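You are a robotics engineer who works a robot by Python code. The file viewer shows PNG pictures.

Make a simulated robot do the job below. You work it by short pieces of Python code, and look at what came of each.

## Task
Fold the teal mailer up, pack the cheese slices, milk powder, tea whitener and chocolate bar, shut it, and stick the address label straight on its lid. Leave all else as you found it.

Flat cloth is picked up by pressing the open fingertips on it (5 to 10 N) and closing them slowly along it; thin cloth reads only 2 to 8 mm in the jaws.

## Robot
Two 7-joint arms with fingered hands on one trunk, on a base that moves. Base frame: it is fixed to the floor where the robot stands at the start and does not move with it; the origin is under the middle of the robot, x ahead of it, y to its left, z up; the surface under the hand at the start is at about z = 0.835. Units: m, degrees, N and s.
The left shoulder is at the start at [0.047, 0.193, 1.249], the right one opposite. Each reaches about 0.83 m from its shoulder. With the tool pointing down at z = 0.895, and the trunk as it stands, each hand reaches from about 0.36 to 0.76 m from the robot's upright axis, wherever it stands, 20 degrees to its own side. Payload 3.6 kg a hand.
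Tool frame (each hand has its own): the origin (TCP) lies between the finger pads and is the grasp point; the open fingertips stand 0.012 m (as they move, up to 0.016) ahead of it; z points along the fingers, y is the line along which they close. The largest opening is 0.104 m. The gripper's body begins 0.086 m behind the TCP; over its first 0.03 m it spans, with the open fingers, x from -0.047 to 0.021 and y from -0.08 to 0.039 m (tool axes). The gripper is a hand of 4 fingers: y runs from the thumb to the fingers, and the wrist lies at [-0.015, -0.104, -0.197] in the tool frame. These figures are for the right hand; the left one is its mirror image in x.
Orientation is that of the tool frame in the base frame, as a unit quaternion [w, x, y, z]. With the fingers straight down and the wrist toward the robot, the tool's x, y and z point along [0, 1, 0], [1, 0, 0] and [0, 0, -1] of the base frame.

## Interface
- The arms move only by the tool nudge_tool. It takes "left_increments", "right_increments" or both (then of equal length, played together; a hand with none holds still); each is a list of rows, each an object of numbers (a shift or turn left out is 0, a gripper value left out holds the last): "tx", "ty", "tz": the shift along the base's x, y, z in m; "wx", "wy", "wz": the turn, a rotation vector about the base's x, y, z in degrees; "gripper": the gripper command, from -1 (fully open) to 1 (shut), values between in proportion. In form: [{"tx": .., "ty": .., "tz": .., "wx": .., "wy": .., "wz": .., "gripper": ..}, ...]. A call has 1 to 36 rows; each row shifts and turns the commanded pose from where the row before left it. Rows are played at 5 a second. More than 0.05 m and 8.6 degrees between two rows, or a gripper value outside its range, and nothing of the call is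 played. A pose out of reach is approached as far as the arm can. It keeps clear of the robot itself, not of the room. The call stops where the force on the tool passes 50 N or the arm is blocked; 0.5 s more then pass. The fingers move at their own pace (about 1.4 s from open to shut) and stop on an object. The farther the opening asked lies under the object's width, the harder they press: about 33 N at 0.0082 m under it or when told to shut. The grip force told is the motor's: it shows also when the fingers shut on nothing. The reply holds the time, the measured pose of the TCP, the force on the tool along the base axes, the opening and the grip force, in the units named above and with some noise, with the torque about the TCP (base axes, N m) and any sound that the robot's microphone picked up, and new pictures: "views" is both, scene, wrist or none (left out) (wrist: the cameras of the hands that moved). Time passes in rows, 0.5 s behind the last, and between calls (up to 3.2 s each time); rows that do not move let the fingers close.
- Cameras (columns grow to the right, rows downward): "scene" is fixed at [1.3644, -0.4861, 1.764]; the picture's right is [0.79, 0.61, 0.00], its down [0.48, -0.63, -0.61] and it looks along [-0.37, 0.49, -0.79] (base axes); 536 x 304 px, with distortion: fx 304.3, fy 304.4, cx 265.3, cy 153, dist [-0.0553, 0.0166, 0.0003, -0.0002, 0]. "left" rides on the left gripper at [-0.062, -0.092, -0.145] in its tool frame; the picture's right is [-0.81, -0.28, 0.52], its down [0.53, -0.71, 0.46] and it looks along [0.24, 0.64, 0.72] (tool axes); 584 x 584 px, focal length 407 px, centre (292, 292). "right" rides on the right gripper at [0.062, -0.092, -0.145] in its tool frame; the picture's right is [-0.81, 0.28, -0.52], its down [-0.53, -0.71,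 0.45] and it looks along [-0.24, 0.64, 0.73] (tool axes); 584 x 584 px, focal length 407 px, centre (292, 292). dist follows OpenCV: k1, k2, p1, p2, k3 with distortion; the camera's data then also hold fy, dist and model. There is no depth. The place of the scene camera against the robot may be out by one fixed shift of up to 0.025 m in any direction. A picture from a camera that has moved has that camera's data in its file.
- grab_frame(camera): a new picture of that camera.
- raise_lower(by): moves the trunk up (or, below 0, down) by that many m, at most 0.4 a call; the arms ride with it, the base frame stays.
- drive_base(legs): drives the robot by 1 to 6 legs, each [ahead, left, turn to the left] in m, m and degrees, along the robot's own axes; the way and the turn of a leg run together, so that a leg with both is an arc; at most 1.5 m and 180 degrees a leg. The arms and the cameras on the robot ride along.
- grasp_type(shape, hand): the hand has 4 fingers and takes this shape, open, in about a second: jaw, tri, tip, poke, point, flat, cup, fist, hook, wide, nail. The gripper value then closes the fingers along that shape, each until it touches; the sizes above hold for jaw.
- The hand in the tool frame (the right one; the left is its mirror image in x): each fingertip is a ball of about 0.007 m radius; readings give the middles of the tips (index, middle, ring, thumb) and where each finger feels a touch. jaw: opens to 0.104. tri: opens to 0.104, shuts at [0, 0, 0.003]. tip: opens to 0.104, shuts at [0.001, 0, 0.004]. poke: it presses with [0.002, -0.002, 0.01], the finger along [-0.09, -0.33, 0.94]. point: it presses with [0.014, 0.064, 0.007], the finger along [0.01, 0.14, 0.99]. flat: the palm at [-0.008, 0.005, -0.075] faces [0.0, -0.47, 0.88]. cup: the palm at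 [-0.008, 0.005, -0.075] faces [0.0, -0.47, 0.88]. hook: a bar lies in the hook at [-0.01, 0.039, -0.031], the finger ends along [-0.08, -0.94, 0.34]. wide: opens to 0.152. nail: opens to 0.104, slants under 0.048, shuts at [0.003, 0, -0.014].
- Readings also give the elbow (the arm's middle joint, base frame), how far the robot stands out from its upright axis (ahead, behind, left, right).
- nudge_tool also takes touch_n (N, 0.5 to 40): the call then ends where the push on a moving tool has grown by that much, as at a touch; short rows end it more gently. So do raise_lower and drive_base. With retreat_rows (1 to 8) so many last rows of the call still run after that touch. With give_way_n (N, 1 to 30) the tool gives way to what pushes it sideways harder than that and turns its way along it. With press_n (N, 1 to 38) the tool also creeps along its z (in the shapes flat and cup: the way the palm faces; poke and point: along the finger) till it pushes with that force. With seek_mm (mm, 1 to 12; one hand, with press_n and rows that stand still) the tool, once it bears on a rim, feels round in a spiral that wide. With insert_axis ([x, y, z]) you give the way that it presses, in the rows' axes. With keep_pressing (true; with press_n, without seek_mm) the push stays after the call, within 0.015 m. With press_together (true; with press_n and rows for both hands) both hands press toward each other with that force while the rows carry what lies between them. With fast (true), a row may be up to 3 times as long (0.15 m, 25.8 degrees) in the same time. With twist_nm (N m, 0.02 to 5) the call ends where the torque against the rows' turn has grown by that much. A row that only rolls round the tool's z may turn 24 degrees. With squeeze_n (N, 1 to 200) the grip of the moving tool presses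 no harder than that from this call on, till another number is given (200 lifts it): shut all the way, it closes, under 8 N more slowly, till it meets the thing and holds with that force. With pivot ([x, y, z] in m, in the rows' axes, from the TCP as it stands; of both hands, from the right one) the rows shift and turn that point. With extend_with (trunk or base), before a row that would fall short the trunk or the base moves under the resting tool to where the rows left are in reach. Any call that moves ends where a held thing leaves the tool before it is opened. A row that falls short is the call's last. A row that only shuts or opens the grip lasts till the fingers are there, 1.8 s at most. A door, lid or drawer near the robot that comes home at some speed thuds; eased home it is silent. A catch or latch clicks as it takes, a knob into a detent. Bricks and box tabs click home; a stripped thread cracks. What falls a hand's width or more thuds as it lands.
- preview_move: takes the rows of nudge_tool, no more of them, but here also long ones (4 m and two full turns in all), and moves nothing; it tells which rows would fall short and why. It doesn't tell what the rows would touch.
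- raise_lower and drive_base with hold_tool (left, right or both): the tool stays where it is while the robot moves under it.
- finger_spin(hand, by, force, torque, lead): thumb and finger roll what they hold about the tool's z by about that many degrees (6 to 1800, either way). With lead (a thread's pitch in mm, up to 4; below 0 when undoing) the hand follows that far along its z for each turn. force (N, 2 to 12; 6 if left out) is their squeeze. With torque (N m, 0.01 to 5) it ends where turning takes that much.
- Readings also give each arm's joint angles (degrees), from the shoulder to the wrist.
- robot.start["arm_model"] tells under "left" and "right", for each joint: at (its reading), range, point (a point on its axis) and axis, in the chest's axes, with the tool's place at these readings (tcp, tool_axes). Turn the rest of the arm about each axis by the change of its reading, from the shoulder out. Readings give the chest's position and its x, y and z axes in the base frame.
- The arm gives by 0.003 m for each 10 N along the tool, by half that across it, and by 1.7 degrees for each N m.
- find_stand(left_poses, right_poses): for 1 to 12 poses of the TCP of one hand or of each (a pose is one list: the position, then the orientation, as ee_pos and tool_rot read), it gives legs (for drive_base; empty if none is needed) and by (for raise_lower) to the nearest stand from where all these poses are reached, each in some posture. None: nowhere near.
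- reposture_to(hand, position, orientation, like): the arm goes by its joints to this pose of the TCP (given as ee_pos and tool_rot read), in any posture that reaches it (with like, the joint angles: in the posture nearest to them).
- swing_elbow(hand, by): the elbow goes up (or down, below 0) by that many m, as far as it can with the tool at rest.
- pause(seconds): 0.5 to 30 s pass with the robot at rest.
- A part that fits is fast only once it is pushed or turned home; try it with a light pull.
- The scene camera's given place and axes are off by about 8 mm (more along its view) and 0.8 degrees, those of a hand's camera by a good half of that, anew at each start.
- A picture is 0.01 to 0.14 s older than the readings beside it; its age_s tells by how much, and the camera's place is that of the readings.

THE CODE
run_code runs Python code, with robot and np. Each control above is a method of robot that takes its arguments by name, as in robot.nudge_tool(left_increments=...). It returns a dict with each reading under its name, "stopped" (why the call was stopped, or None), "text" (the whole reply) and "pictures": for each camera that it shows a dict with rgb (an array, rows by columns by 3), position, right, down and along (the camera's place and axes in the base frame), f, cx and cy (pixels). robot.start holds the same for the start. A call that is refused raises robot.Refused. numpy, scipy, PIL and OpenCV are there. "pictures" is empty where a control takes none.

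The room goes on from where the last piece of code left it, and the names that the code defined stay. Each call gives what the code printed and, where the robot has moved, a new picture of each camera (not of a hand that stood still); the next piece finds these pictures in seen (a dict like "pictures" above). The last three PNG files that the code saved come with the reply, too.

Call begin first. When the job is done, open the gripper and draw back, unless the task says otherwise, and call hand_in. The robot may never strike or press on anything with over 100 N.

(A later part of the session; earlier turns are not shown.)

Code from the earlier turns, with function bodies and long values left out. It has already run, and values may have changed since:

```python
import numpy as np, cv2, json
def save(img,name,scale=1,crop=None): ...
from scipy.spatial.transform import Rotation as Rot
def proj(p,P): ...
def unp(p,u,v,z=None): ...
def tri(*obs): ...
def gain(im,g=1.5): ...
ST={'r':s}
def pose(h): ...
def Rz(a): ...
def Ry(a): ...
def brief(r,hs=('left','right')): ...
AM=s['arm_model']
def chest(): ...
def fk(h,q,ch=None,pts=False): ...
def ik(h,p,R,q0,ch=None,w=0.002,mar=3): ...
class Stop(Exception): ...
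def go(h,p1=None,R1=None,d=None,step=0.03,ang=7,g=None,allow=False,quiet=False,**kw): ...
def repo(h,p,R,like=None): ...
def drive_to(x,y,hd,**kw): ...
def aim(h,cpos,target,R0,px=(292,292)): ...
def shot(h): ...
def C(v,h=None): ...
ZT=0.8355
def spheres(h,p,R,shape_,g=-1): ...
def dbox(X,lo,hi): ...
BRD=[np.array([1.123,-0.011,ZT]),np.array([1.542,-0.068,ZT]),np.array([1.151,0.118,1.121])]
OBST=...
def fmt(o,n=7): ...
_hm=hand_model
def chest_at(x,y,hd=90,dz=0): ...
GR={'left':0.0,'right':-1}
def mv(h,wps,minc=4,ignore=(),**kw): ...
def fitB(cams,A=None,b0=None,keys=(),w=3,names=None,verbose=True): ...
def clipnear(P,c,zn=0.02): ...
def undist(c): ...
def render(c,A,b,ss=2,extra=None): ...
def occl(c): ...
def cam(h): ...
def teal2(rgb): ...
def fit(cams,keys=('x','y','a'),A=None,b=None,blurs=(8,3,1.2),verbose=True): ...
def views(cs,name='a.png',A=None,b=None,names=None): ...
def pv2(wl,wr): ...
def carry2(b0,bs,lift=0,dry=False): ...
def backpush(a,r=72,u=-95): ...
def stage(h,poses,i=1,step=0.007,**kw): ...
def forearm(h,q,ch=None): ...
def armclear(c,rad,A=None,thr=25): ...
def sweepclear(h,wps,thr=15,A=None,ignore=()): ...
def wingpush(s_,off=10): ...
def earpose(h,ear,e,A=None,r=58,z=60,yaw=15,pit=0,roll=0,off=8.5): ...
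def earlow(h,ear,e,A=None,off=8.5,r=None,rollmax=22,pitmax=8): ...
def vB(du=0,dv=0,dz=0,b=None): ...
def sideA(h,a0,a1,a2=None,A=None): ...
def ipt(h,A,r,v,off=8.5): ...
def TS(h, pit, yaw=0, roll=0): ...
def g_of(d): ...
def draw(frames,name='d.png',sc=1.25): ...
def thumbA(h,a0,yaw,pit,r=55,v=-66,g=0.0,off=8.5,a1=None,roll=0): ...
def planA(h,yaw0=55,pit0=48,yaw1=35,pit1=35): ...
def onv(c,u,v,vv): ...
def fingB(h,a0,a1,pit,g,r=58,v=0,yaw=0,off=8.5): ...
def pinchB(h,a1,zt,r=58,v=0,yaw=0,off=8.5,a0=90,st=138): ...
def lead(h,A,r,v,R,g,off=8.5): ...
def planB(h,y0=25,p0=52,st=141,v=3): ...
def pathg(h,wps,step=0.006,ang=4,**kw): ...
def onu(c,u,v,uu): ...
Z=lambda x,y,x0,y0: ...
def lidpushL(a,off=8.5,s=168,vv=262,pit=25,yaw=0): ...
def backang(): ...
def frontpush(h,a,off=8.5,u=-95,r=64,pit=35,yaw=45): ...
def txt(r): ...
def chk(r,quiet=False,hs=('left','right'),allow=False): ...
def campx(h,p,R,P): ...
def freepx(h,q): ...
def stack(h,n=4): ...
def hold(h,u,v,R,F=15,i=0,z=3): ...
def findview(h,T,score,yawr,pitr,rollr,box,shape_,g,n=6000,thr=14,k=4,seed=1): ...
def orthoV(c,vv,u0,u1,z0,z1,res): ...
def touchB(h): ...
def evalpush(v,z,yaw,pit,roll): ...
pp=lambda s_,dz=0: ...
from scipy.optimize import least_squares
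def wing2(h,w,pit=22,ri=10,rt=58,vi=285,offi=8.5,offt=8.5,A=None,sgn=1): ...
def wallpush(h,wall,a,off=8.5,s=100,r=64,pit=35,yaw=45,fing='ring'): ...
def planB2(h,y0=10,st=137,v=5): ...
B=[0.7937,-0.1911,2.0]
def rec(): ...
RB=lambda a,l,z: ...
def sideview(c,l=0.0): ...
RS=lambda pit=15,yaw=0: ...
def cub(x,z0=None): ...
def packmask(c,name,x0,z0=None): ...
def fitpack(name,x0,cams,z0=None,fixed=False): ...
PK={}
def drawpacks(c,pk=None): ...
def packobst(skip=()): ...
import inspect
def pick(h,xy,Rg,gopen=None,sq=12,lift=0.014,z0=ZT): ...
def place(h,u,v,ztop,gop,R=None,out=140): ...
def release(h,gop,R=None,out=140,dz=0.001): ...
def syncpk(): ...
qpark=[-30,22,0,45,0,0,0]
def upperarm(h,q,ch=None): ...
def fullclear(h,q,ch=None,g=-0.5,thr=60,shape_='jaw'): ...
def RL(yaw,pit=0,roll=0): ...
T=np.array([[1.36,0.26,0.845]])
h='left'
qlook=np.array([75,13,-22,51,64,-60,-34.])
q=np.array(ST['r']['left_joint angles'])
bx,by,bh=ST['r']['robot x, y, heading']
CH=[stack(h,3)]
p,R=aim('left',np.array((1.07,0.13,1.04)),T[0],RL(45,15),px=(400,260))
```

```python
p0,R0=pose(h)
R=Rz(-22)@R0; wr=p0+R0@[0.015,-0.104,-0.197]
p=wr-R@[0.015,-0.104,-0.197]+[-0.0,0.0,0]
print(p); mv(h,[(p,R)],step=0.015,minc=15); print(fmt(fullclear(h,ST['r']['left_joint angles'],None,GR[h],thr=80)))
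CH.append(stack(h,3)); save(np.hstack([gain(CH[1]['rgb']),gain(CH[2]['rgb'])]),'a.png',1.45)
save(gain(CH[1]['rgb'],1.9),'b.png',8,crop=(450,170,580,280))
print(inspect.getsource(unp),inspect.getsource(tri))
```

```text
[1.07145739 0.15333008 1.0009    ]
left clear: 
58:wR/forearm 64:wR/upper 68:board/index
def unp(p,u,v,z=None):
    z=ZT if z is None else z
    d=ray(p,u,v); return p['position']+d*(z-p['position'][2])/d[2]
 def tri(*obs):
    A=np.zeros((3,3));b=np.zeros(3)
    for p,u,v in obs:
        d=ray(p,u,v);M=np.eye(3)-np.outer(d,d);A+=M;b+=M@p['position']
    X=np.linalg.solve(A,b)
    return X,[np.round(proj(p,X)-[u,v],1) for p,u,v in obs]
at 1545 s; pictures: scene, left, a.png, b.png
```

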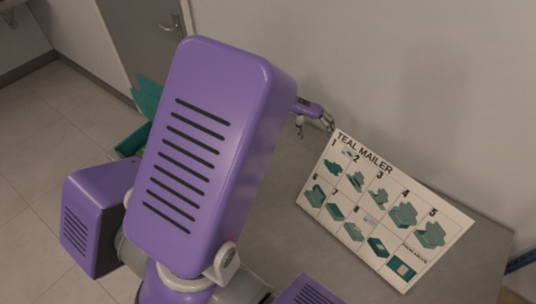

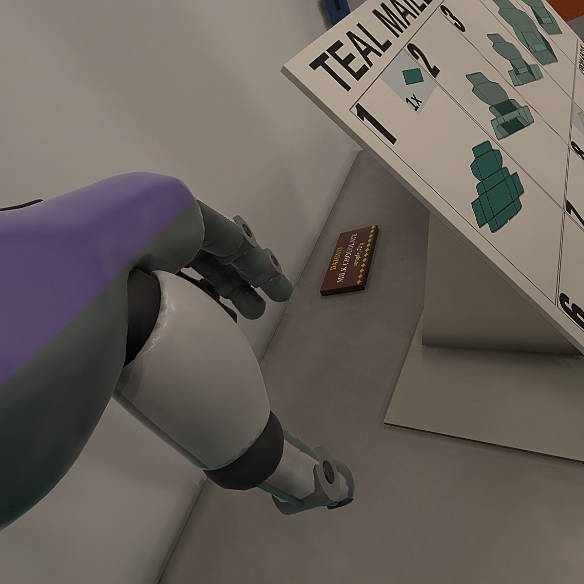

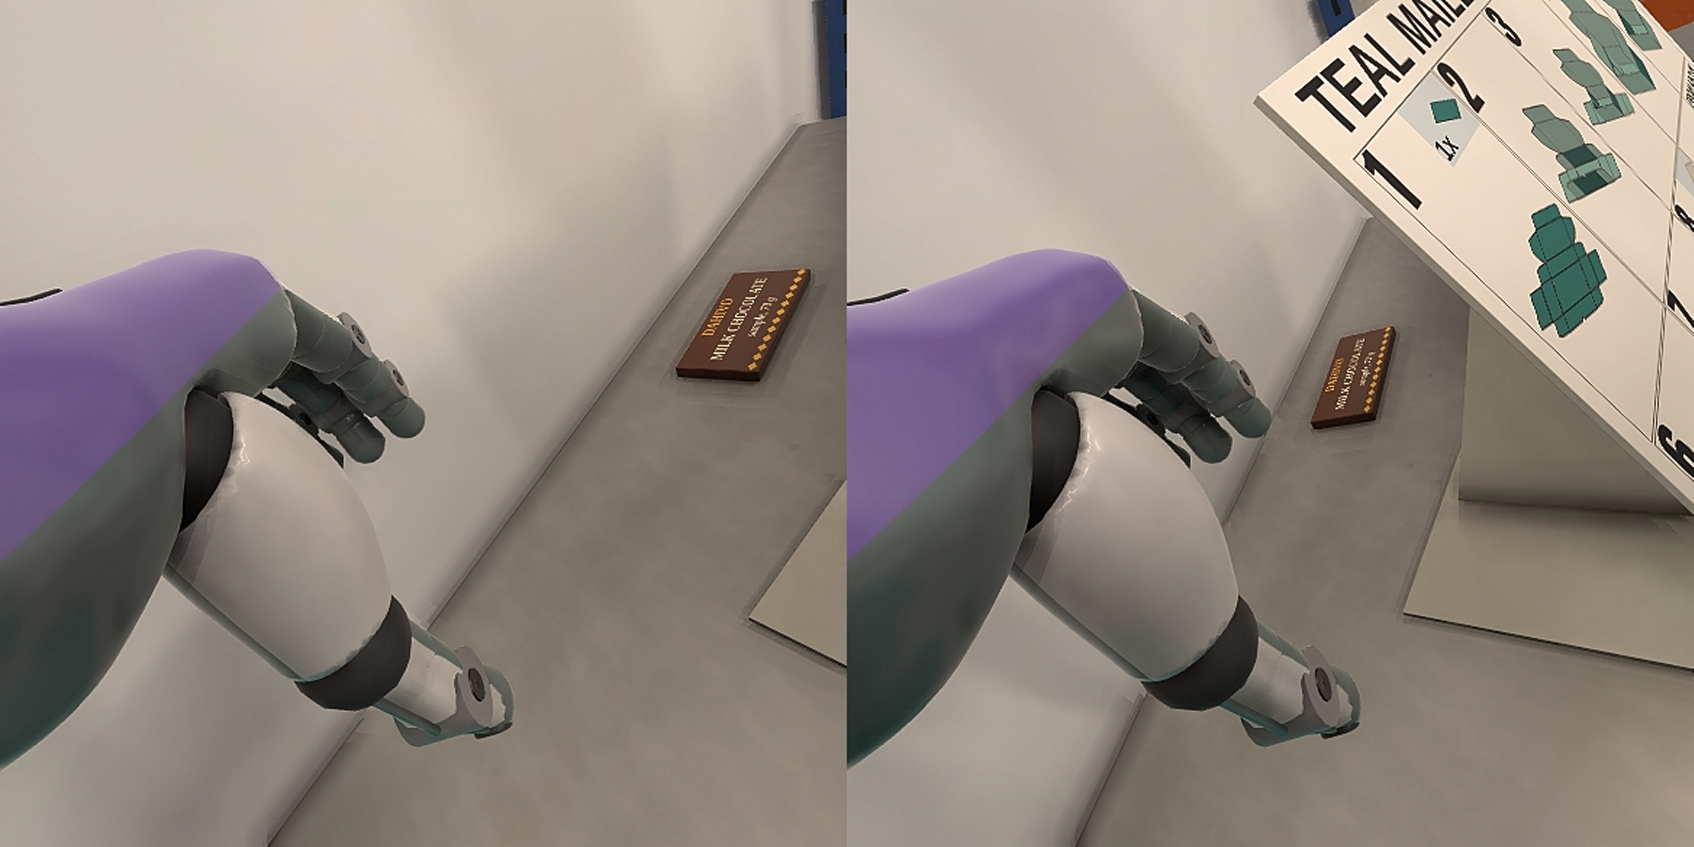

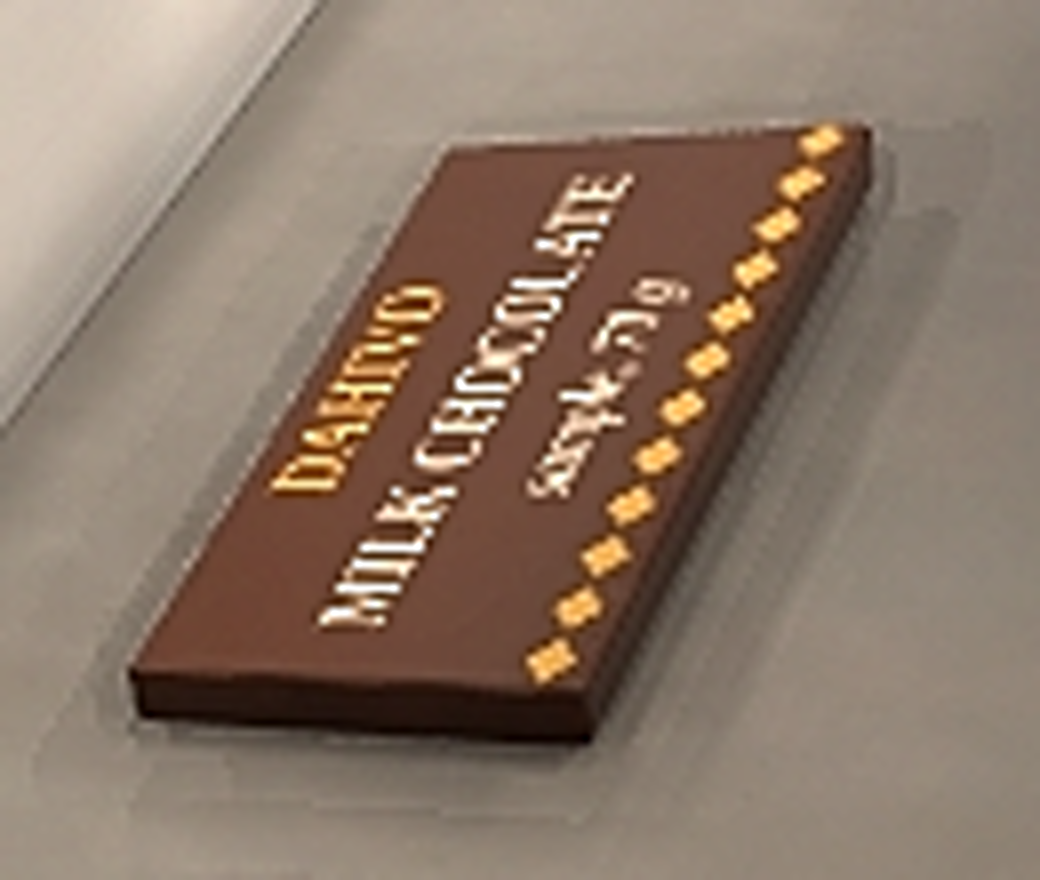

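```python
c1=CH[1]; P8=lambda x,y:(450+(x+.5)/8-.5,170+(y+.5)/8-.5)
obs={4+3:P8(130,670),4+0:P8(585,690),4+1:P8(868,126),4+2:P8(448,150),3:P8(140,718),0:P8(595,742),1:P8(873,182)}
def f(y):
    P=cub([y[0]/1000,y[1]/1000,*y[2:]]); return np.concatenate([proj(c1,P[k])-np.array(v) for k,v in obs.items()])
o=least_squares(f,[1380,260,0,120,55,10]); xc=np.r_[o.x[:2]/1000,o.x[2:]]; print(xc,np.round(f(o.x),1))
PK['choc']=xc
c0,c2=CH[0],CH[2]
print('plate corner',tri((c0,407,391),(c1,516.5,426.5),(c2,384.5,424)))
print('rib foot',tri((c0,474,328),(c2,421.5,345)),unp(c2,421.5,345,ZT+0.003),unp(c2,550,354,ZT+0.003))
print('board top',tri((c0,318,43.5),(c2,282,67)),tri((c0,316.5,47),(c2,280.5,71)))
for c,pts in((c1,[(552,86),(300,428),(186,580)]),(c2,[(360,150),(262,362),(160,580)])): print([np.round(unp(c,*p_),3) for p_ in pts])
# rib's free edge
for z in (0.86,0.9,0.95,1.0): print(z,np.round(unp(c2,429,212,z),3),np.round(unp(c0,483,257,z),3))
print('plate',unp(c2,584,462,ZT),unp(c2,423,312,ZT+0.003),unp(c0,584,487,ZT))
save(np.hstack([drawpacks(c0,{'c':xc}),drawpacks(c2,{'c':xc})]),'a.png')
```

```text
[  1.37871201   0.2592606    2.96356798 124.19435582  54.22805842
   8.34800382] [ 0.  -0.3  0.1  0.1  0.1  0.1 -0.2  0.1  0.2 -0.1 -0.2  0.3 -0.  -0.3]
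plate corner (array([1.14457405, 0.17395582, 0.83813356]), [array([0.5, 1.7]), array([0.5, 1.2]), array([-1.6, -2.6])])
rib foot (array([1.22619378, 0.15314722, 0.8375025 ]), [array([0.2, 1.6]), array([-0.6, -1.5])]) [1.22347562 0.15210798 0.8385    ] [1.20936491 0.05553857 0.8385    ]
board top (array([1.13980688, 0.1349248 , 1.09879524]), [array([1.2, 3.8]), array([-1.5, -3.8])]) (array([1.13952242, 0.13605084, 1.09780936]), [array([1.2, 3.9]), array([-1.6, -3.9])])
[array([1.76 , 0.337, 0.836]), array([1.072, 0.326, 0.836]), array([0.934, 0.325, 0.836])]
[array([1.752, 0.331, 0.836]), array([1.211, 0.324, 0.836]), array([1.002, 0.322, 0.836])]
0.86 [1.415 0.159 0.86 ] [1.298 0.171 0.86 ]
0.9 [1.346 0.143 0.9  ] [1.251 0.145 0.9  ]
0.95 [1.259 0.123 0.95 ] [1.192 0.114 0.95 ]
1.0 [1.173 0.104 1.   ] [1.134 0.082 1.   ]
plate [1.12662644 0.04553422 0.8355    ] [1.26606795 0.15523442 0.8385    ] [1.12834009 0.04777184 0.8355    ]
at 1545 s; pictures: a.png
```

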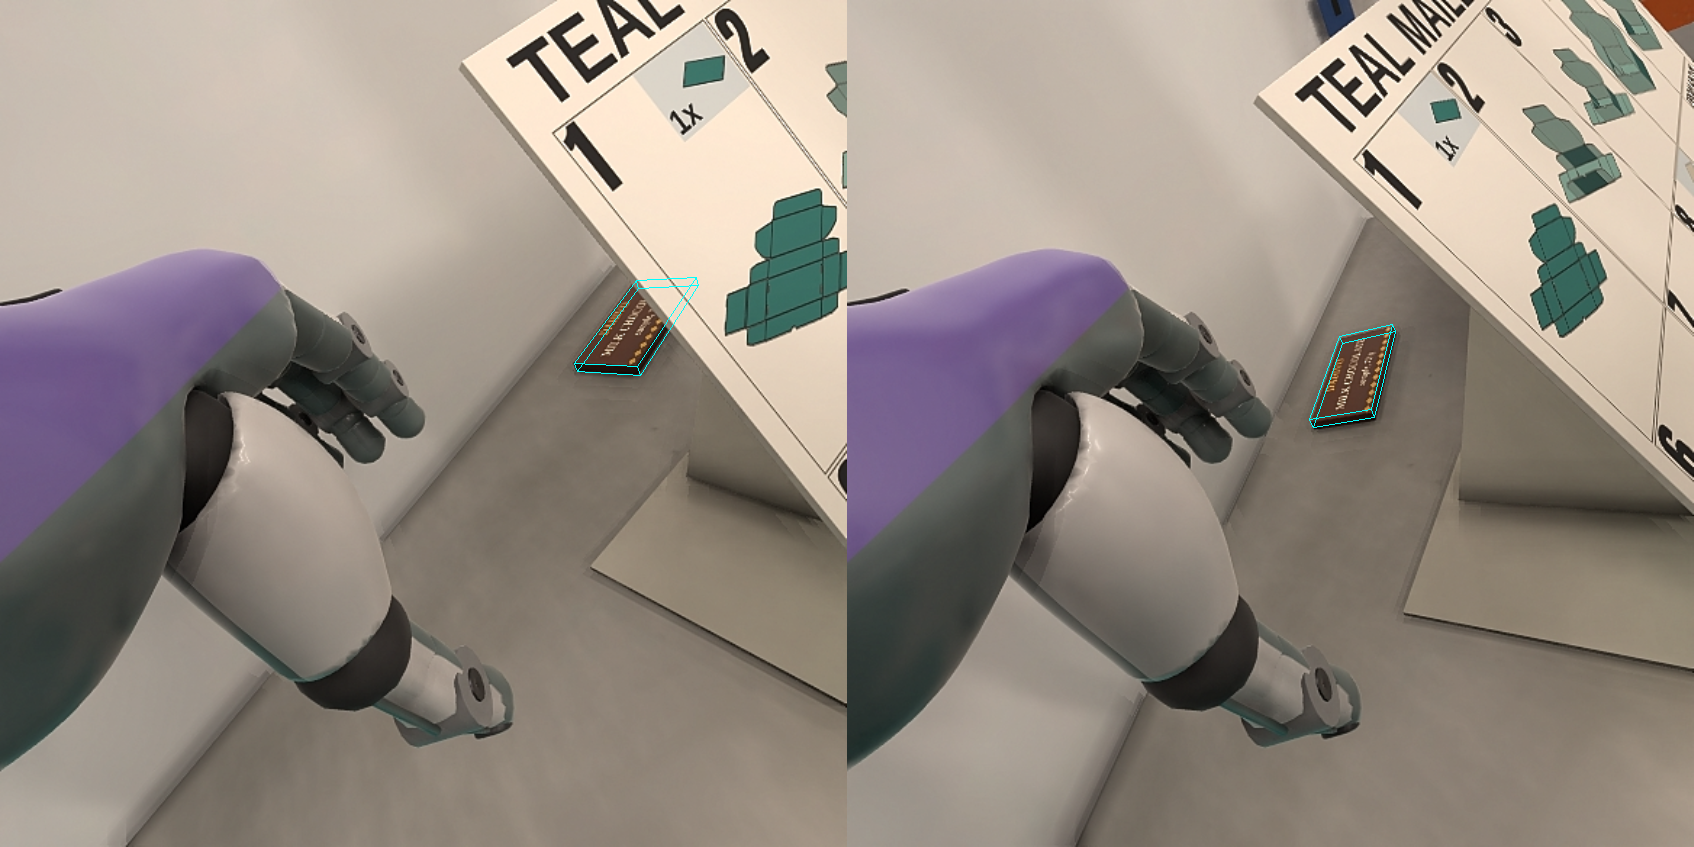

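```python
cr=stack('right',2); save(gain(cr['rgb']),'a.png',1.5)
print(unp(cr,476,112,0),unp(cr,478,130,0),unp(cr,500,130,0.1),unp(cr,541,200,0.1))
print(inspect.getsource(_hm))
print(unp(c1,565,82,ZT), unp(c1,584,80,ZT))
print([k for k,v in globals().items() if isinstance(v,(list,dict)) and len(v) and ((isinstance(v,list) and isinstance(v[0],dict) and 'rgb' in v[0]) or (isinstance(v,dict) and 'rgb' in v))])
```

```text
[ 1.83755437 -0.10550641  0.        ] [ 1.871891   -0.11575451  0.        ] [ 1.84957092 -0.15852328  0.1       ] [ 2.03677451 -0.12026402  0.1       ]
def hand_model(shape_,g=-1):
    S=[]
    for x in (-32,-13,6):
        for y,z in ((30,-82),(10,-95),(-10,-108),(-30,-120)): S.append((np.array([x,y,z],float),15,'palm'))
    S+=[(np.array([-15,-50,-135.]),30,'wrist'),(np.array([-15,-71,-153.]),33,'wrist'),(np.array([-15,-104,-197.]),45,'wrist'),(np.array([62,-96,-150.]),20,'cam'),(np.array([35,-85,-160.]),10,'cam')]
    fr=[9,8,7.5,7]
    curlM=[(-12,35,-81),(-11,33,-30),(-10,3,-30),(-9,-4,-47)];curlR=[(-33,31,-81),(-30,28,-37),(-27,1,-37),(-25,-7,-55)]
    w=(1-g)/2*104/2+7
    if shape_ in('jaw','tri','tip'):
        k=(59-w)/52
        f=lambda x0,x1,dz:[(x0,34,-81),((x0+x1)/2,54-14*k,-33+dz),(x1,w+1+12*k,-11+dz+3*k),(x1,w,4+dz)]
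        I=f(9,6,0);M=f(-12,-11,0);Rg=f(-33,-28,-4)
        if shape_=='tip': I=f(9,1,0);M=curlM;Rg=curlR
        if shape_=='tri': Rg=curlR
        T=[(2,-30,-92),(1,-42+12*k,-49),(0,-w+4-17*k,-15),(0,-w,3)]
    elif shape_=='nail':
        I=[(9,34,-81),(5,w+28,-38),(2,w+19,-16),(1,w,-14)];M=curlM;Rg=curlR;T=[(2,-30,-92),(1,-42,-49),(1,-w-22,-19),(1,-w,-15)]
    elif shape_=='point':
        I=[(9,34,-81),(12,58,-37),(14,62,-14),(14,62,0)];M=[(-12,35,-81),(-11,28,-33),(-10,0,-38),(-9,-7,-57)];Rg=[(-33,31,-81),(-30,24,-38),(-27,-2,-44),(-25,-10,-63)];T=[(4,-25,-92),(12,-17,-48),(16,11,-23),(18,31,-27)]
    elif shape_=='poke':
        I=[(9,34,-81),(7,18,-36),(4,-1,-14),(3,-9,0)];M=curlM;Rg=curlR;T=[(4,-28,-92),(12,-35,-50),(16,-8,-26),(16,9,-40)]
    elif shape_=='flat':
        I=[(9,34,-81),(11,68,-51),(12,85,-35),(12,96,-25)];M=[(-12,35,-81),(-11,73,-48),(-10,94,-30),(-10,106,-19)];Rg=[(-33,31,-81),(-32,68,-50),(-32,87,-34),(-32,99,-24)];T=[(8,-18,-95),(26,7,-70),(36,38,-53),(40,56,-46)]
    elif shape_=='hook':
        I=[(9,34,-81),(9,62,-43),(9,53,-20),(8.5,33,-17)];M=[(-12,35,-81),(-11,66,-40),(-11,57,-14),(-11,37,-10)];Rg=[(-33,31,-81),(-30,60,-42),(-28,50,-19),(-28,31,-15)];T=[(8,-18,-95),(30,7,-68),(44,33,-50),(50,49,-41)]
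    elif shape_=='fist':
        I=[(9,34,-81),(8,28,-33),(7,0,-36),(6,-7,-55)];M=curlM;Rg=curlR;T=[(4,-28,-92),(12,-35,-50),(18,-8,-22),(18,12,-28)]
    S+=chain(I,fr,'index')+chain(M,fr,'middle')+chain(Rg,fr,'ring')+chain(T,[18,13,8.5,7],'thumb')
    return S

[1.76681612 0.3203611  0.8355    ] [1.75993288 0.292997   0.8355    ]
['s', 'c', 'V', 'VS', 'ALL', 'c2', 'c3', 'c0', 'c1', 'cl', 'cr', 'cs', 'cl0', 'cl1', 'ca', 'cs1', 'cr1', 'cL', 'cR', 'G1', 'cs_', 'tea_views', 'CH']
at 1545 s; pictures: a.png
```

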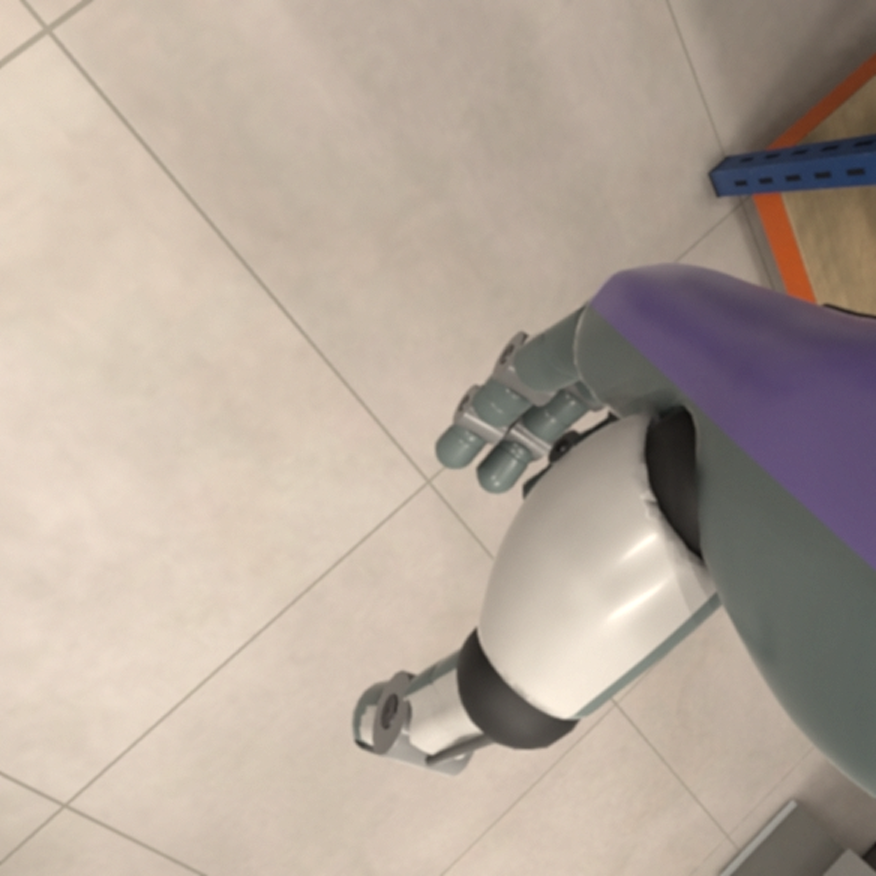

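```python
from scipy.optimize import minimize
print(unp(cr,528,533,0),unp(cr,480,584,0),unp(cr,560,580,0))
BRD[2]=np.array([1.143,0.136,1.096])
e1=BRD[1]-BRD[0]; l1=np.linalg.norm(e1); e1/=l1; e2=BRD[2]-BRD[0]; e2-=e1*(e2@e1); l2=np.linalg.norm(e2); e2/=l2; EB=np.array([e1,e2,np.cross(e1,e2)])
nh=np.array([-e1[1],e1[0],0])
RIB=np.array([BRD[0]+e1*a+nh*(0.178+(0.115-0.178)*t)+[0,0,0.2*t] for a in (0.078,l1-0.078) for t in np.linspace(0,1,21)])
OBST['wall']=([0,0.325,0],[2.5,0.5,2.5]); OBST['rack']=([1.825,-0.125,0],[2.8,0.4,2.0]); OBST['stand']=([1.12,-0.01,0.8355],[1.57,0.175,0.84])
TRD=np.array([0,-0.1,-0.2,-0.3]); TRy=np.array([0.028,0.058,0.074,0.10]); TRz=np.array([1.254,1.15,1.058,0.956]); TRt=np.array([19.9,30.2,35.5,41.0])
def chest_m(bx,by,hd,dz):
    y,z,t=[np.interp(-dz,-TRD,a) for a in (TRy,TRz,TRt)]
    return np.array([bx,by,z])+Rz(hd)@[y,0,0], Rz(hd)@Ry(t)
print(chest(),chest_m(*ST['r']['robot x, y, heading'],0))
def alls(h,q,ch,shape_,g,HM={}):
    tp,tR,P,A=fk(h,q,ch,True)
    if (h,shape_,g) not in HM: HM[(h,shape_,g)]=spheres(h,np.zeros(3),np.eye(3),shape_,g)
    c,rad,nm=HM[(h,shape_,g)]
    a,e,s=P[5],P[3],P[1]
    tf=np.linspace(0.1,1,10); rf=np.interp(tf,[0,0.2,0.35,0.5,0.65,0.8,1],[0.045,0.052,0.066,0.066,0.052,0.045,0.05])
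    tu=np.linspace(0,1,6); ru=np.interp(tu,[0,0.25,0.5,1],[0.075,0.065,0.06,0.058])
    X=np.vstack([c@tR.T+tp,a+(e-a)*tf[:,None],s+(e-s)*tu[:,None]]); r=np.r_[rad,rf,ru]
    return tp,tR,X,r,list(nm)+['forearm']*10+['upper']*6
def dists(X,r,nm):
    big=np.array([n in('palm','wrist','cam','forearm','upper') for n in nm])
    D={'board':dbox((X-BRD[0])@EB.T,[0,0,-0.006],[l1,l2,0])-r,'rib':np.linalg.norm(X[:,None]-RIB[None],axis=2).min(1)-r-0.003,
       'wall':0.325-X[:,1]-r+np.where(big,0,0.03),'rack':dbox(X,*OBST['rack'])-r,'table':np.where(big,dbox(X,*OBST['table'])-r,1),
       'lid':dbox(X,[B[0]-0.19,-0.12,0.83],[B[0]+0.19,-0.085,1.16])-r,'box':dbox(X,[B[0]-0.135,-0.28,0.83],[B[0]+0.135,-0.1,0.922])-r}
    return D
def report(h,q,ch=None,shape_='jaw',g=-0.4,thr=0.07):
    tp,tR,X,r,nm=alls(h,q,ch,shape_,g); D=dists(X,r,nm)
    return ' '.join(f'{k}/{nm[int(np.argmin(d))]}:{d.min()*1000:.0f}' for k,d in sorted(D.items(),key=lambda a:a[1].min()) if d.min()<thr)
def opt(h,p,R,by,hd=90,bxr=(0.9,1.52),dzr=(-0.2,0),shape_='jaw',g=-0.4,q0=(70,30,-60,60,60,-40,0),mar=6):
    rg=np.array(AM[h]['range'])
    def un(x): return x[:7]*50,chest_m(x[7]/10,by,hd,x[8]/10)
    def eq(x):
        q,ch=un(x); tp,tR=fk(h,q,ch); return np.r_[(tp-p)*10,Rot.from_matrix(tR@R.T).as_rotvec()]
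    def iq(x):
        q,ch=un(x); tp,tR,X,r,nm=alls(h,q,ch,shape_,g); D=dists(X,r,nm)
        return np.r_[D['board'][-22:],D['board'][:-22].min(),[d.min() for k,d in D.items() if k!='board']]*10-x[9]
    bd=[((a+mar)/50,(b-mar)/50) for a,b in rg]; bd[3]=(22/50,bd[3][1]); bd+=[(bxr[0]*10,bxr[1]*10),(dzr[0]*10,dzr[1]*10),(-1,0.6)]
    x0=np.r_[np.array(q0)/50,np.mean(bxr)*10,np.mean(dzr)*10,0]
    o=minimize(lambda x:-x[9],x0,constraints=[{'type':'eq','fun':eq},{'type':'ineq','fun':iq}],bounds=bd,method='SLSQP',options={'maxiter':80})
    q,ch=un(o.x); return o.x[9]*100,q,o.x[7]/10,o.x[8]/10,np.abs(eq(o.x)).max(),ch
xc=PK['choc']; ax=Rz(xc[2])@[1,0,0]
for h_,sg,bxr in (('left',-1,(1.0,1.35)),('right',1,(1.3,1.52))):
    for s_,roll,dy in ((0.0,0,0),(0.04,0,0),(0.04,10,5),(0.04,20,10),(0.04,30,15)):
        p=np.r_[xc[:2],ZT+0.011]+ax*s_*sg; R=RL(93+sg*dy,0,sg*roll)
        t,q,bx_,dz_,err,ch=opt(h_,p,R,-0.35,bxr=bxr)
        print(h_,s_,roll,dy,np.round(R[:,2],2),'| t %.0f'%t,np.round(q),round(bx_,3),round(dz_,3),'err %.3f'%err,report(h_,q,ch))
```

```text
[ 3.19679147e+00 -4.87692176e-01 -1.11022302e-16] [ 3.20524966 -0.72829603  0.        ] [ 3.64414248 -0.47969649  0.        ]
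(array([ 1.168 , -0.4522,  1.2571]), array([[-0.006 , -1.    , -0.0021],
       [ 0.9415, -0.0064,  0.337 ],
       [-0.3371,  0.    ,  0.9415]])) (array([ 1.16865339, -0.45330038,  1.254     ]), array([[-0.00492331, -0.99998629, -0.00178222],
       [ 0.94027524, -0.00523596,  0.34037488],
       [-0.34037955,  0.        ,  0.94028813]]))
left 0.0 0 0 [ 0.  0. -1.] | t -61 [ 111.    3. -123.   69.   56.  -51.   93.] 1.344 -0.029 err 0.000 board/forearm:-61 wall/palm:20 rib/forearm:26
left 0.04 0 0 [ 0.  0. -1.] | t -50 [ 106.  -17. -141.   46.   78.  -41.   90.] 1.236 -0.0 err 0.000 board/forearm:-50 rib/forearm:15 wall/palm:23
left 0.04 10 5 [ 0.17 -0.01 -0.98] | t -50 [ 112.    7. -141.   72.   50.  -25.  109.] 1.35 0.0 err 0.000 board/forearm:-50 rib/forearm:6 wall/palm:21
left 0.04 20 10 [ 0.34 -0.04 -0.94] | t -57 [ 122.   11. -117.   80.   56.  -36.   94.] 1.242 -0.092 err 0.000 board/forearm:-57 rib/forearm:-6 wall/palm:16 table/palm:62
left 0.04 30 15 [ 0.49 -0.1  -0.87] | t -54 [ 73.  14. -67.  60.  58. -36.  36.] 1.281 -0.0 err 0.000 board/forearm:-54 rib/forearm:-4 wall/palm:9 table/palm:51
right 0.0 0 0 [ 0.  0. -1.] | t -43 [ 138.    3. -141.   85.   66.  -38.  100.] 1.382 -0.088 err 0.000 board/forearm:-43 wall/palm:19 rib/forearm:28
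right 0.04 0 0 [ 0.  0. -1.] | t -66 [ 79.  30. -79.  77.  35. -55.  55.] 1.3 -0.0 err 0.000 board/forearm:-66 rib/forearm:-19 wall/palm:17
right 0.04 10 5 [-0.17 -0.02 -0.98] | t 8 [101.   5. -57.  85.  34. -86.  56.] 1.52 -0.2 err 0.000 board/forearm:8 wall/palm:13 rib/forearm:25 table/upper:36 rack/upper:51
right 0.04 20 10 [-0.33 -0.08 -0.94] | t 6 [ 93.  25. -71.  85.  51. -55.  53.] 1.445 -0.098 err 0.000 wall/palm:6 board/forearm:6 rack/upper:24 rib/forearm:58 table/palm:62
right 0.04 30 15 [-0.48 -0.15 -0.87] | t -1 [ 72.  25. -56.  66.  73. -45.  14.] 1.382 -0.026 err 0.000 wall/palm:-1 board/forearm:-1 table/palm:51 rib/forearm:62
at 1545 s; pictures: none, as the robot has not moved
```

```python
import time
def opt(h,p,R,by,hd=90,bxr=(0.9,1.52),dzr=(-0.2,0),shape_='jaw',g=-0.4,q0=(70,30,-60,60,60,-40,0),mar=6,bx0=None,dz0=None):
    rg=np.array(AM[h]['range'])
    def un(x): return x[:7]*50,chest_m(x[7]/10,by,hd,x[8]/10)
    def eq(x):
        q,ch=un(x); tp,tR=fk(h,q,ch); return np.r_[(tp-p)*10,Rot.from_matrix(tR@R.T).as_rotvec()]
    def iq(x):
        q,ch=un(x); tp,tR,X,r,nm=alls(h,q,ch,shape_,g); D=dists(X,r,nm)
        return np.r_[D['board'][-22:],D['board'][:-22].min(),[d[-16:].min() for k,d in D.items() if k!='board']]*10-x[9]
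    bd=[((a+mar)/50,(b-mar)/50) for a,b in rg]; bd[3]=(22/50,bd[3][1]); bd+=[(bxr[0]*10,bxr[1]*10),(dzr[0]*10,dzr[1]*10),(-1,0.6)]
    x0=np.r_[np.array(q0)/50,bx0*10,dz0*10,0]
    o=minimize(lambda x:-x[9],x0,constraints=[{'type':'eq','fun':eq},{'type':'ineq','fun':iq}],bounds=bd,method='SLSQP',options={'maxiter':60})
    q,ch=un(o.x); return o.x[9]*100,q,o.x[7]/10,o.x[8]/10,np.abs(eq(o.x)).max(),ch
t0=time.time()
for h_,sg,bxr,bx0 in (('left',-1,(1.0,1.35),1.13),('right',1,(1.3,1.52),1.52)):
    for s_,roll,dy in ((0.04,10,5),(0.04,20,10),(0.04,30,15),(0.04,20,25),(0.04,45,0)):
        p=np.r_[xc[:2],ZT+0.011]+ax*s_*sg; R=RL(93+sg*dy,0,sg*roll); res=[]
        for q0,dz0 in (([101,5,-57,75,34,-70,56],-0.15),([80,25,-60,50,60,-50,10],-0.05)):
            r_=opt(h_,p,R,-0.35,bxr=bxr,q0=q0,bx0=bx0,dz0=dz0)
            if r_[4]<0.003: res.append(r_)
        if not res: print(h_,s_,roll,dy,'none'); continue
        t,q,bx_,dz_,err,ch=max(res,key=lambda a:a[0])
        print(h_,s_,roll,dy,'| t %.0f'%t,np.round(q),round(bx_,3),round(dz_,3),report(h_,q,ch))
print(time.time()-t0)
```

```text
left 0.04 10 5 | t -58 [ 141.   18. -113.   94.   65.  -54.   90.] 1.3 -0.194 board/forearm:-58 rib/forearm:-25 wall/palm:21
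left 0.04 20 10 | t -42 [107.   5. -68.  81.  42. -73.  69.] 1.185 -0.2 board/forearm:-42 rib/forearm:-11 wall/palm:16 table/palm:62
left 0.04 30 15 | t -20 [111.   5. -77.  76.  54. -56.  71.] 1.145 -0.2 board/forearm:-20 wall/palm:9 rib/forearm:19 table/palm:51
left 0.04 20 25 | t -27 [102.   5. -59.  77.  49. -71.  45.] 1.19 -0.2 board/forearm:-27 wall/palm:3 rib/forearm:9 table/upper:44
left 0.04 45 0 | t -18 [105.   5. -76.  83.  34. -53. 101.] 1.121 -0.2 board/forearm:-18 rib/wrist:-7 wall/palm:26 table/palm:31 lid/upper:49
right 0.04 10 5 | t 8 [101.   5. -57.  85.  34. -86.  56.] 1.52 -0.2 board/forearm:8 wall/palm:13 rib/forearm:25 table/upper:36 rack/upper:51
right 0.04 20 10 | t 28 [ 95.   9. -53.  85.  41. -76.  51.] 1.52 -0.185 wall/palm:6 rack/upper:28 table/upper:28 board/forearm:28 rib/forearm:55
right 0.04 30 15 | t 38 [ 81.  14. -44.  82.  51. -64.  34.] 1.481 -0.127 wall/palm:-1 rack/upper:38 table/upper:38 board/forearm:38
right 0.04 20 25 | t 39 [ 91.  11. -48.  79.  52. -72.  27.] 1.498 -0.162 wall/palm:-5 rack/upper:39 table/upper:39 board/forearm:39
right 0.04 45 0 | t 34 [ 68.  20. -41.  86.  48. -49.  48.] 1.454 -0.092 wall/palm:14 table/palm:31 rack/upper:34 board/forearm:34
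4.934078216552734
at 1545 s; pictures: none, as the robot has not moved
```

```python
h='left'
mv(h,[(p0+[-0.02,-0.02,0.01],R0)],step=0.02,minc=15)
q=np.array(ST['r']['left_joint angles'])
for yy in np.linspace(-0.48,-0.9,8): print(round(yy,2),report(h,q,chest_m(1.17,yy,90,0),g=-0.5))
drive_to(1.17,-0.92,90,touch_n=5)
tp,tR=fk('left',qpark)
repo('left',tp,tR,like=qpark); print(ST['r']['stands out'])
```

```text
left clear: 
-0.48 lid/forearm:3
-0.54 lid/forearm:-6
-0.6 lid/forearm:-3 board/index_tip:66
-0.66 lid/forearm:16
-0.72 lid/wrist:30
-0.78 lid/wrist:62
-0.84 
-0.9 
base [1.1705, -0.904, 90.1] [0.742, 0.289, 0.387, 0.481]
L p [ 1.0018 -0.2138  0.8621] F [1.4, 4.2, 14.4] T [-0.2, 0.3, -0.05] w 0.0679 gf 0.1 J [53.4, 20.1, -28.9, 64.1, 39.0, -22.1, -29.3]
STOPPED: stopped (left hand): the force on the tool passed its limit at 54 N (the readings are from after the stop); the commanded pose is now the measured one
  > left_touch: [-, -, -, [0.0003, -0.0411, 0.0121]]
  > stops so far: 2, the hardest at 54 N
  > stopped (left hand): the force on the tool passed its limit at 54 N (the readings are from after the stop); the commanded pose is now the measured one
Traceback (most recent call last):
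  File "code223", line 7, in <module>
    repo('left',tp,tR,like=qpark); print(ST['r']['stands out'])
    ~~~~^^^^^^^^^^^^^^^^^^^^^^^^^
  File "code7", line 27, in repo
    return chk(robot.reposture_to(hand=h,position=[float(a) for a in p],orientation=R2q(R),**kw),hs=(h,))
  File "code128", line 7, in chk
    return _chk0(r,quiet,hs,allow)
  File "code7", line 11, in chk
    if r.get('stopped') and not allow: raise Stop(r['stopped'])
                                       ^^^^^^^^^^^^^^^^^^^^^^^^
Stop: stopped (left hand): the force on the tool passed its limit at 54 N (the readings are from after the stop); the commanded pose is now the measured one
at 1557 s; hardest force stop 54 N; pictures: scene, right, left
```

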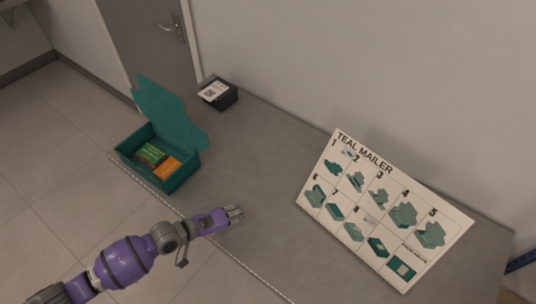

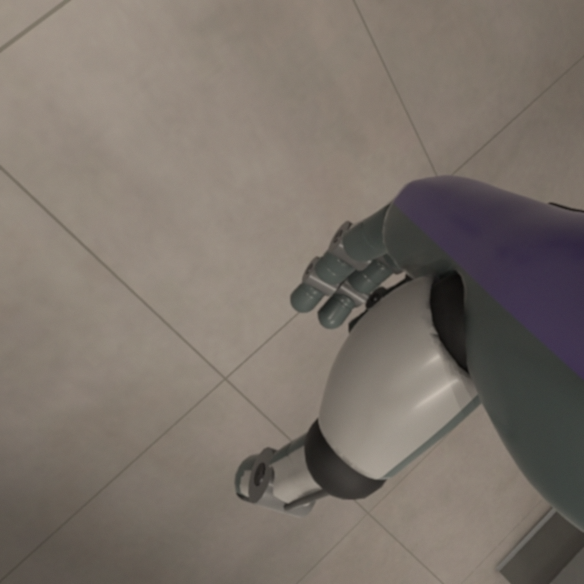

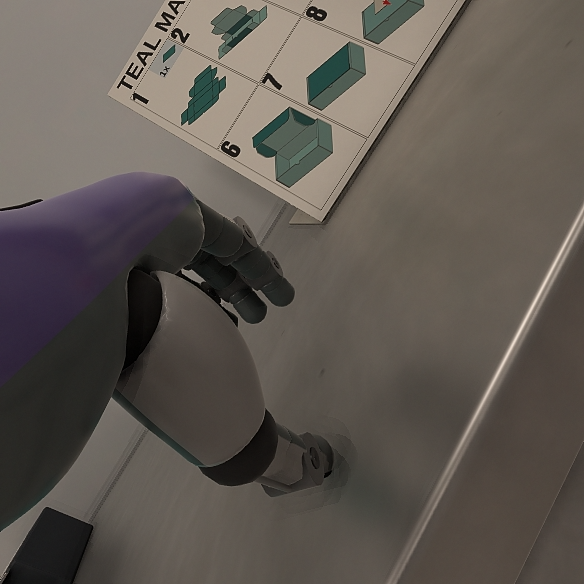

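```python
go('left',d=[0,0,0.06],step=0.015)
mv('left',[([0.96,-0.46,1.0],RS(15))],step=0.025); brief(ST['r'],('left',))
cl=stack('left',2); s=C(shot('scene'),'scene'); views([cl,s])
```

```text
L p [ 0.9996 -0.2183  0.9155] F [0.6, -0.2, 0.3] T [0.01, -0.01, -0.01] w 0.0698 gf 0.1 J [53.5, 21.9, -25.6, 73.9, 35.2, -31.6, -24.0]
  > left joints allow a turn about the tool's z of: [80.0, -50.0]
  > stops so far: 2, the hardest at 54 N
left clear: 
L p [ 0.9617 -0.4604  0.9999] F [0.2, -0.2, -0.2] T [0.0, 0.0, -0.03] w 0.0693 gf 0.0 J [24.7, 20.5, -2.8, 138.8, 11.9, -89.5, 17.1]
  > left joints allow a turn about the tool's z of: [250.0, -90.0]
  > stops so far: 2, the hardest at 54 N
at 1561 s; pictures: scene, left, a.png
```

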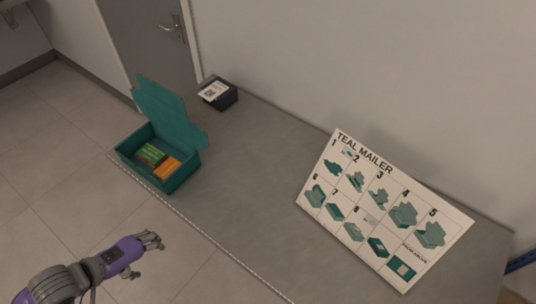

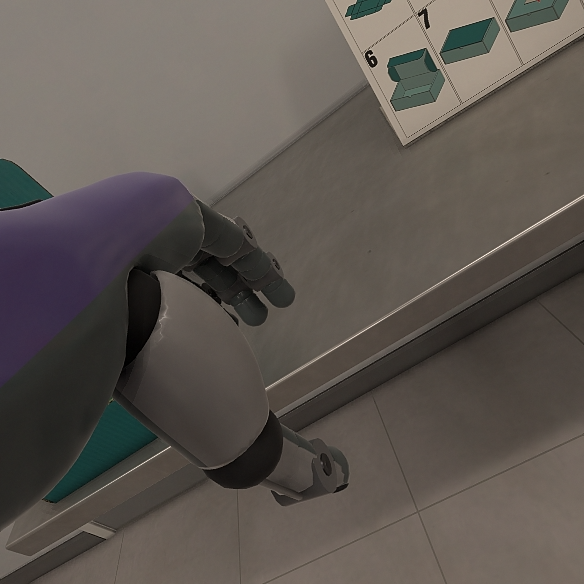

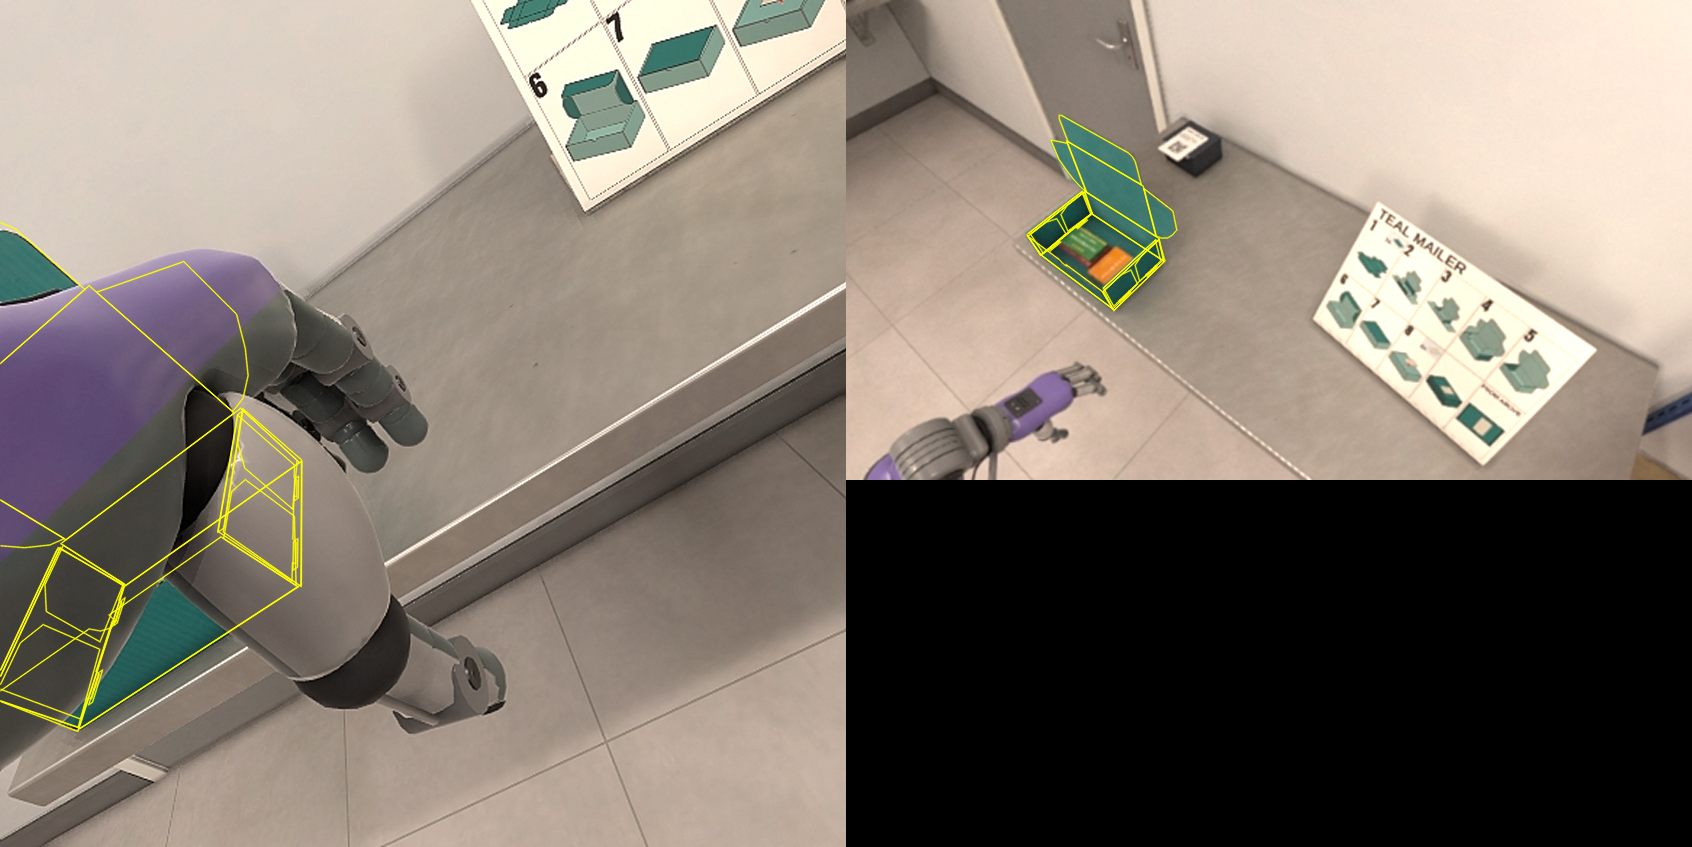

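```python
def jclear(h,q1,q0=None,ch=None,n=14,shape_=None,g=None):
    q0=np.array(ST['r'][h+'_joint angles'] if q0 is None else q0,float); best={}
    shape_=shape_ or ST['r'][h+'_shape']; g=round(GR[h] if g is None else g,1)
    for t in np.linspace(0,1,n):
        q=q0+(np.array(q1)-q0)*t; tp,tR,X,r,nm=alls(h,q,ch,shape_,g); D=dists(X,r,nm)
        D['table']=dbox(X,*OBST['table'])-r; D['wall']=0.325-X[:,1]-r
        for k,d in D.items():
            if d.min()<best.get(k,(1,))[0]: best[k]=(d.min(),k,nm[int(np.argmin(d))],round(t,2))
    return sorted(best.values())
def jfmt(o,thr=0.08): return ' '.join(f'{k}/{n}@{t}:{d*1000:.0f}' for d,k,n,t in o if d<thr)
def jgo(h,q1,minc=0.03,skip=()):
    o=jclear(h,q1); print('jclear',jfmt(o))
    if min(a[0] for a in o if a[1] not in skip)<minc: raise Stop('too close')
    tp,tR=fk(h,q1); return repo(h,tp,tR,like=q1)
jgo('left',qpark,0.05)
bx,by,bh=ST['r']['robot x, y, heading']
p,R=aim('right',np.array([bx+0.33,by+0.25,0.72]),np.array([1.58,0.0,0.62]),RL(80,45),px=(170,230))
q,e1_,e2_=ik('right',p,R,[0,25,0,70,0,0,0]); print(p,np.round(q),e1_,e2_,jfmt(jclear('right',q)))
```

```text
jclear 
L p [ 0.7215 -1.1496  0.5542] F [-0.7, -0.7, 0.3] T [0.0, 0.0, 0.03] w 0.0692 gf 0.0 J [-29.6, 22.0, 0.0, 44.1, -7.0, 0.5, 6.9]
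  > stops so far: 2, the hardest at 54 N
[ 1.59436545 -0.50444336  0.6748062 ] [ 8. 22.  5. 55. 10. 32. 15.] 0.007452820790956161 0.0014397359476368704
at 1564 s; pictures: scene, left
```

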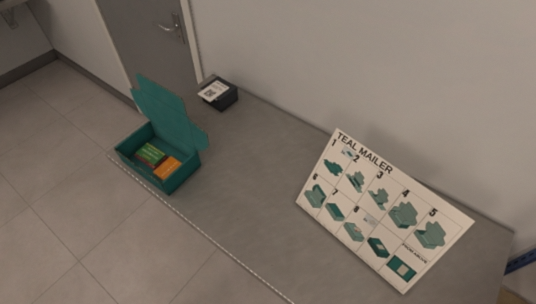

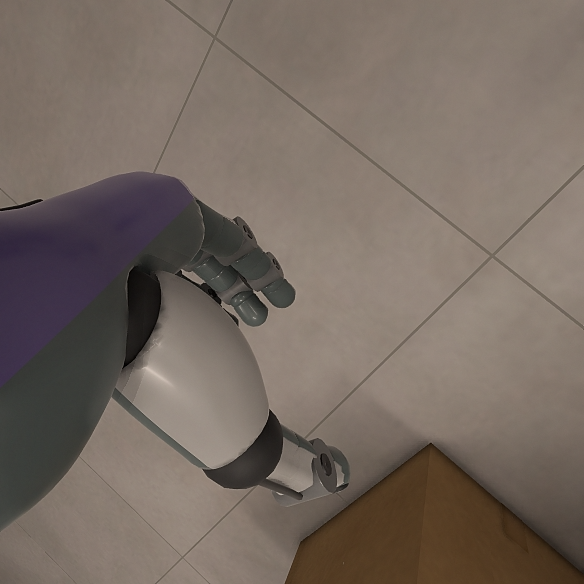

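```python
cl=cam('left'); print('carton',unp(cl,430,443,0),unp(cl,300,541,0),unp(cl,584,575,0))
jgo('right',q,0.08)
U=[stack('right',3)]
drive_to(1.40,-0.86,90,touch_n=5)
U.append(stack('right',3))
save(np.hstack([gain(c['rgb'],1.7) for c in U]),'a.png',1.45)
```

```text
carton [ 0.40507328 -1.45858876  0.        ] [-0.04853498 -1.46242868  0.        ] [ 0.41183432 -1.81299953  0.        ]
jclear 
R p [ 1.595  -0.5043  0.6738] F [0.3, 0.6, 0.3] T [-0.01, -0.01, 0.02] w 0.0698 gf 0.0 J [8.0, 21.5, 5.2, 54.2, 10.0, 32.3, 14.8]
  > stops so far: 2, the hardest at 54 N
base [1.4013, -0.8661, 89.7] [0.447, 0.288, 0.48, 0.469]
at 1572 s; pictures: scene, right, left, a.png
```

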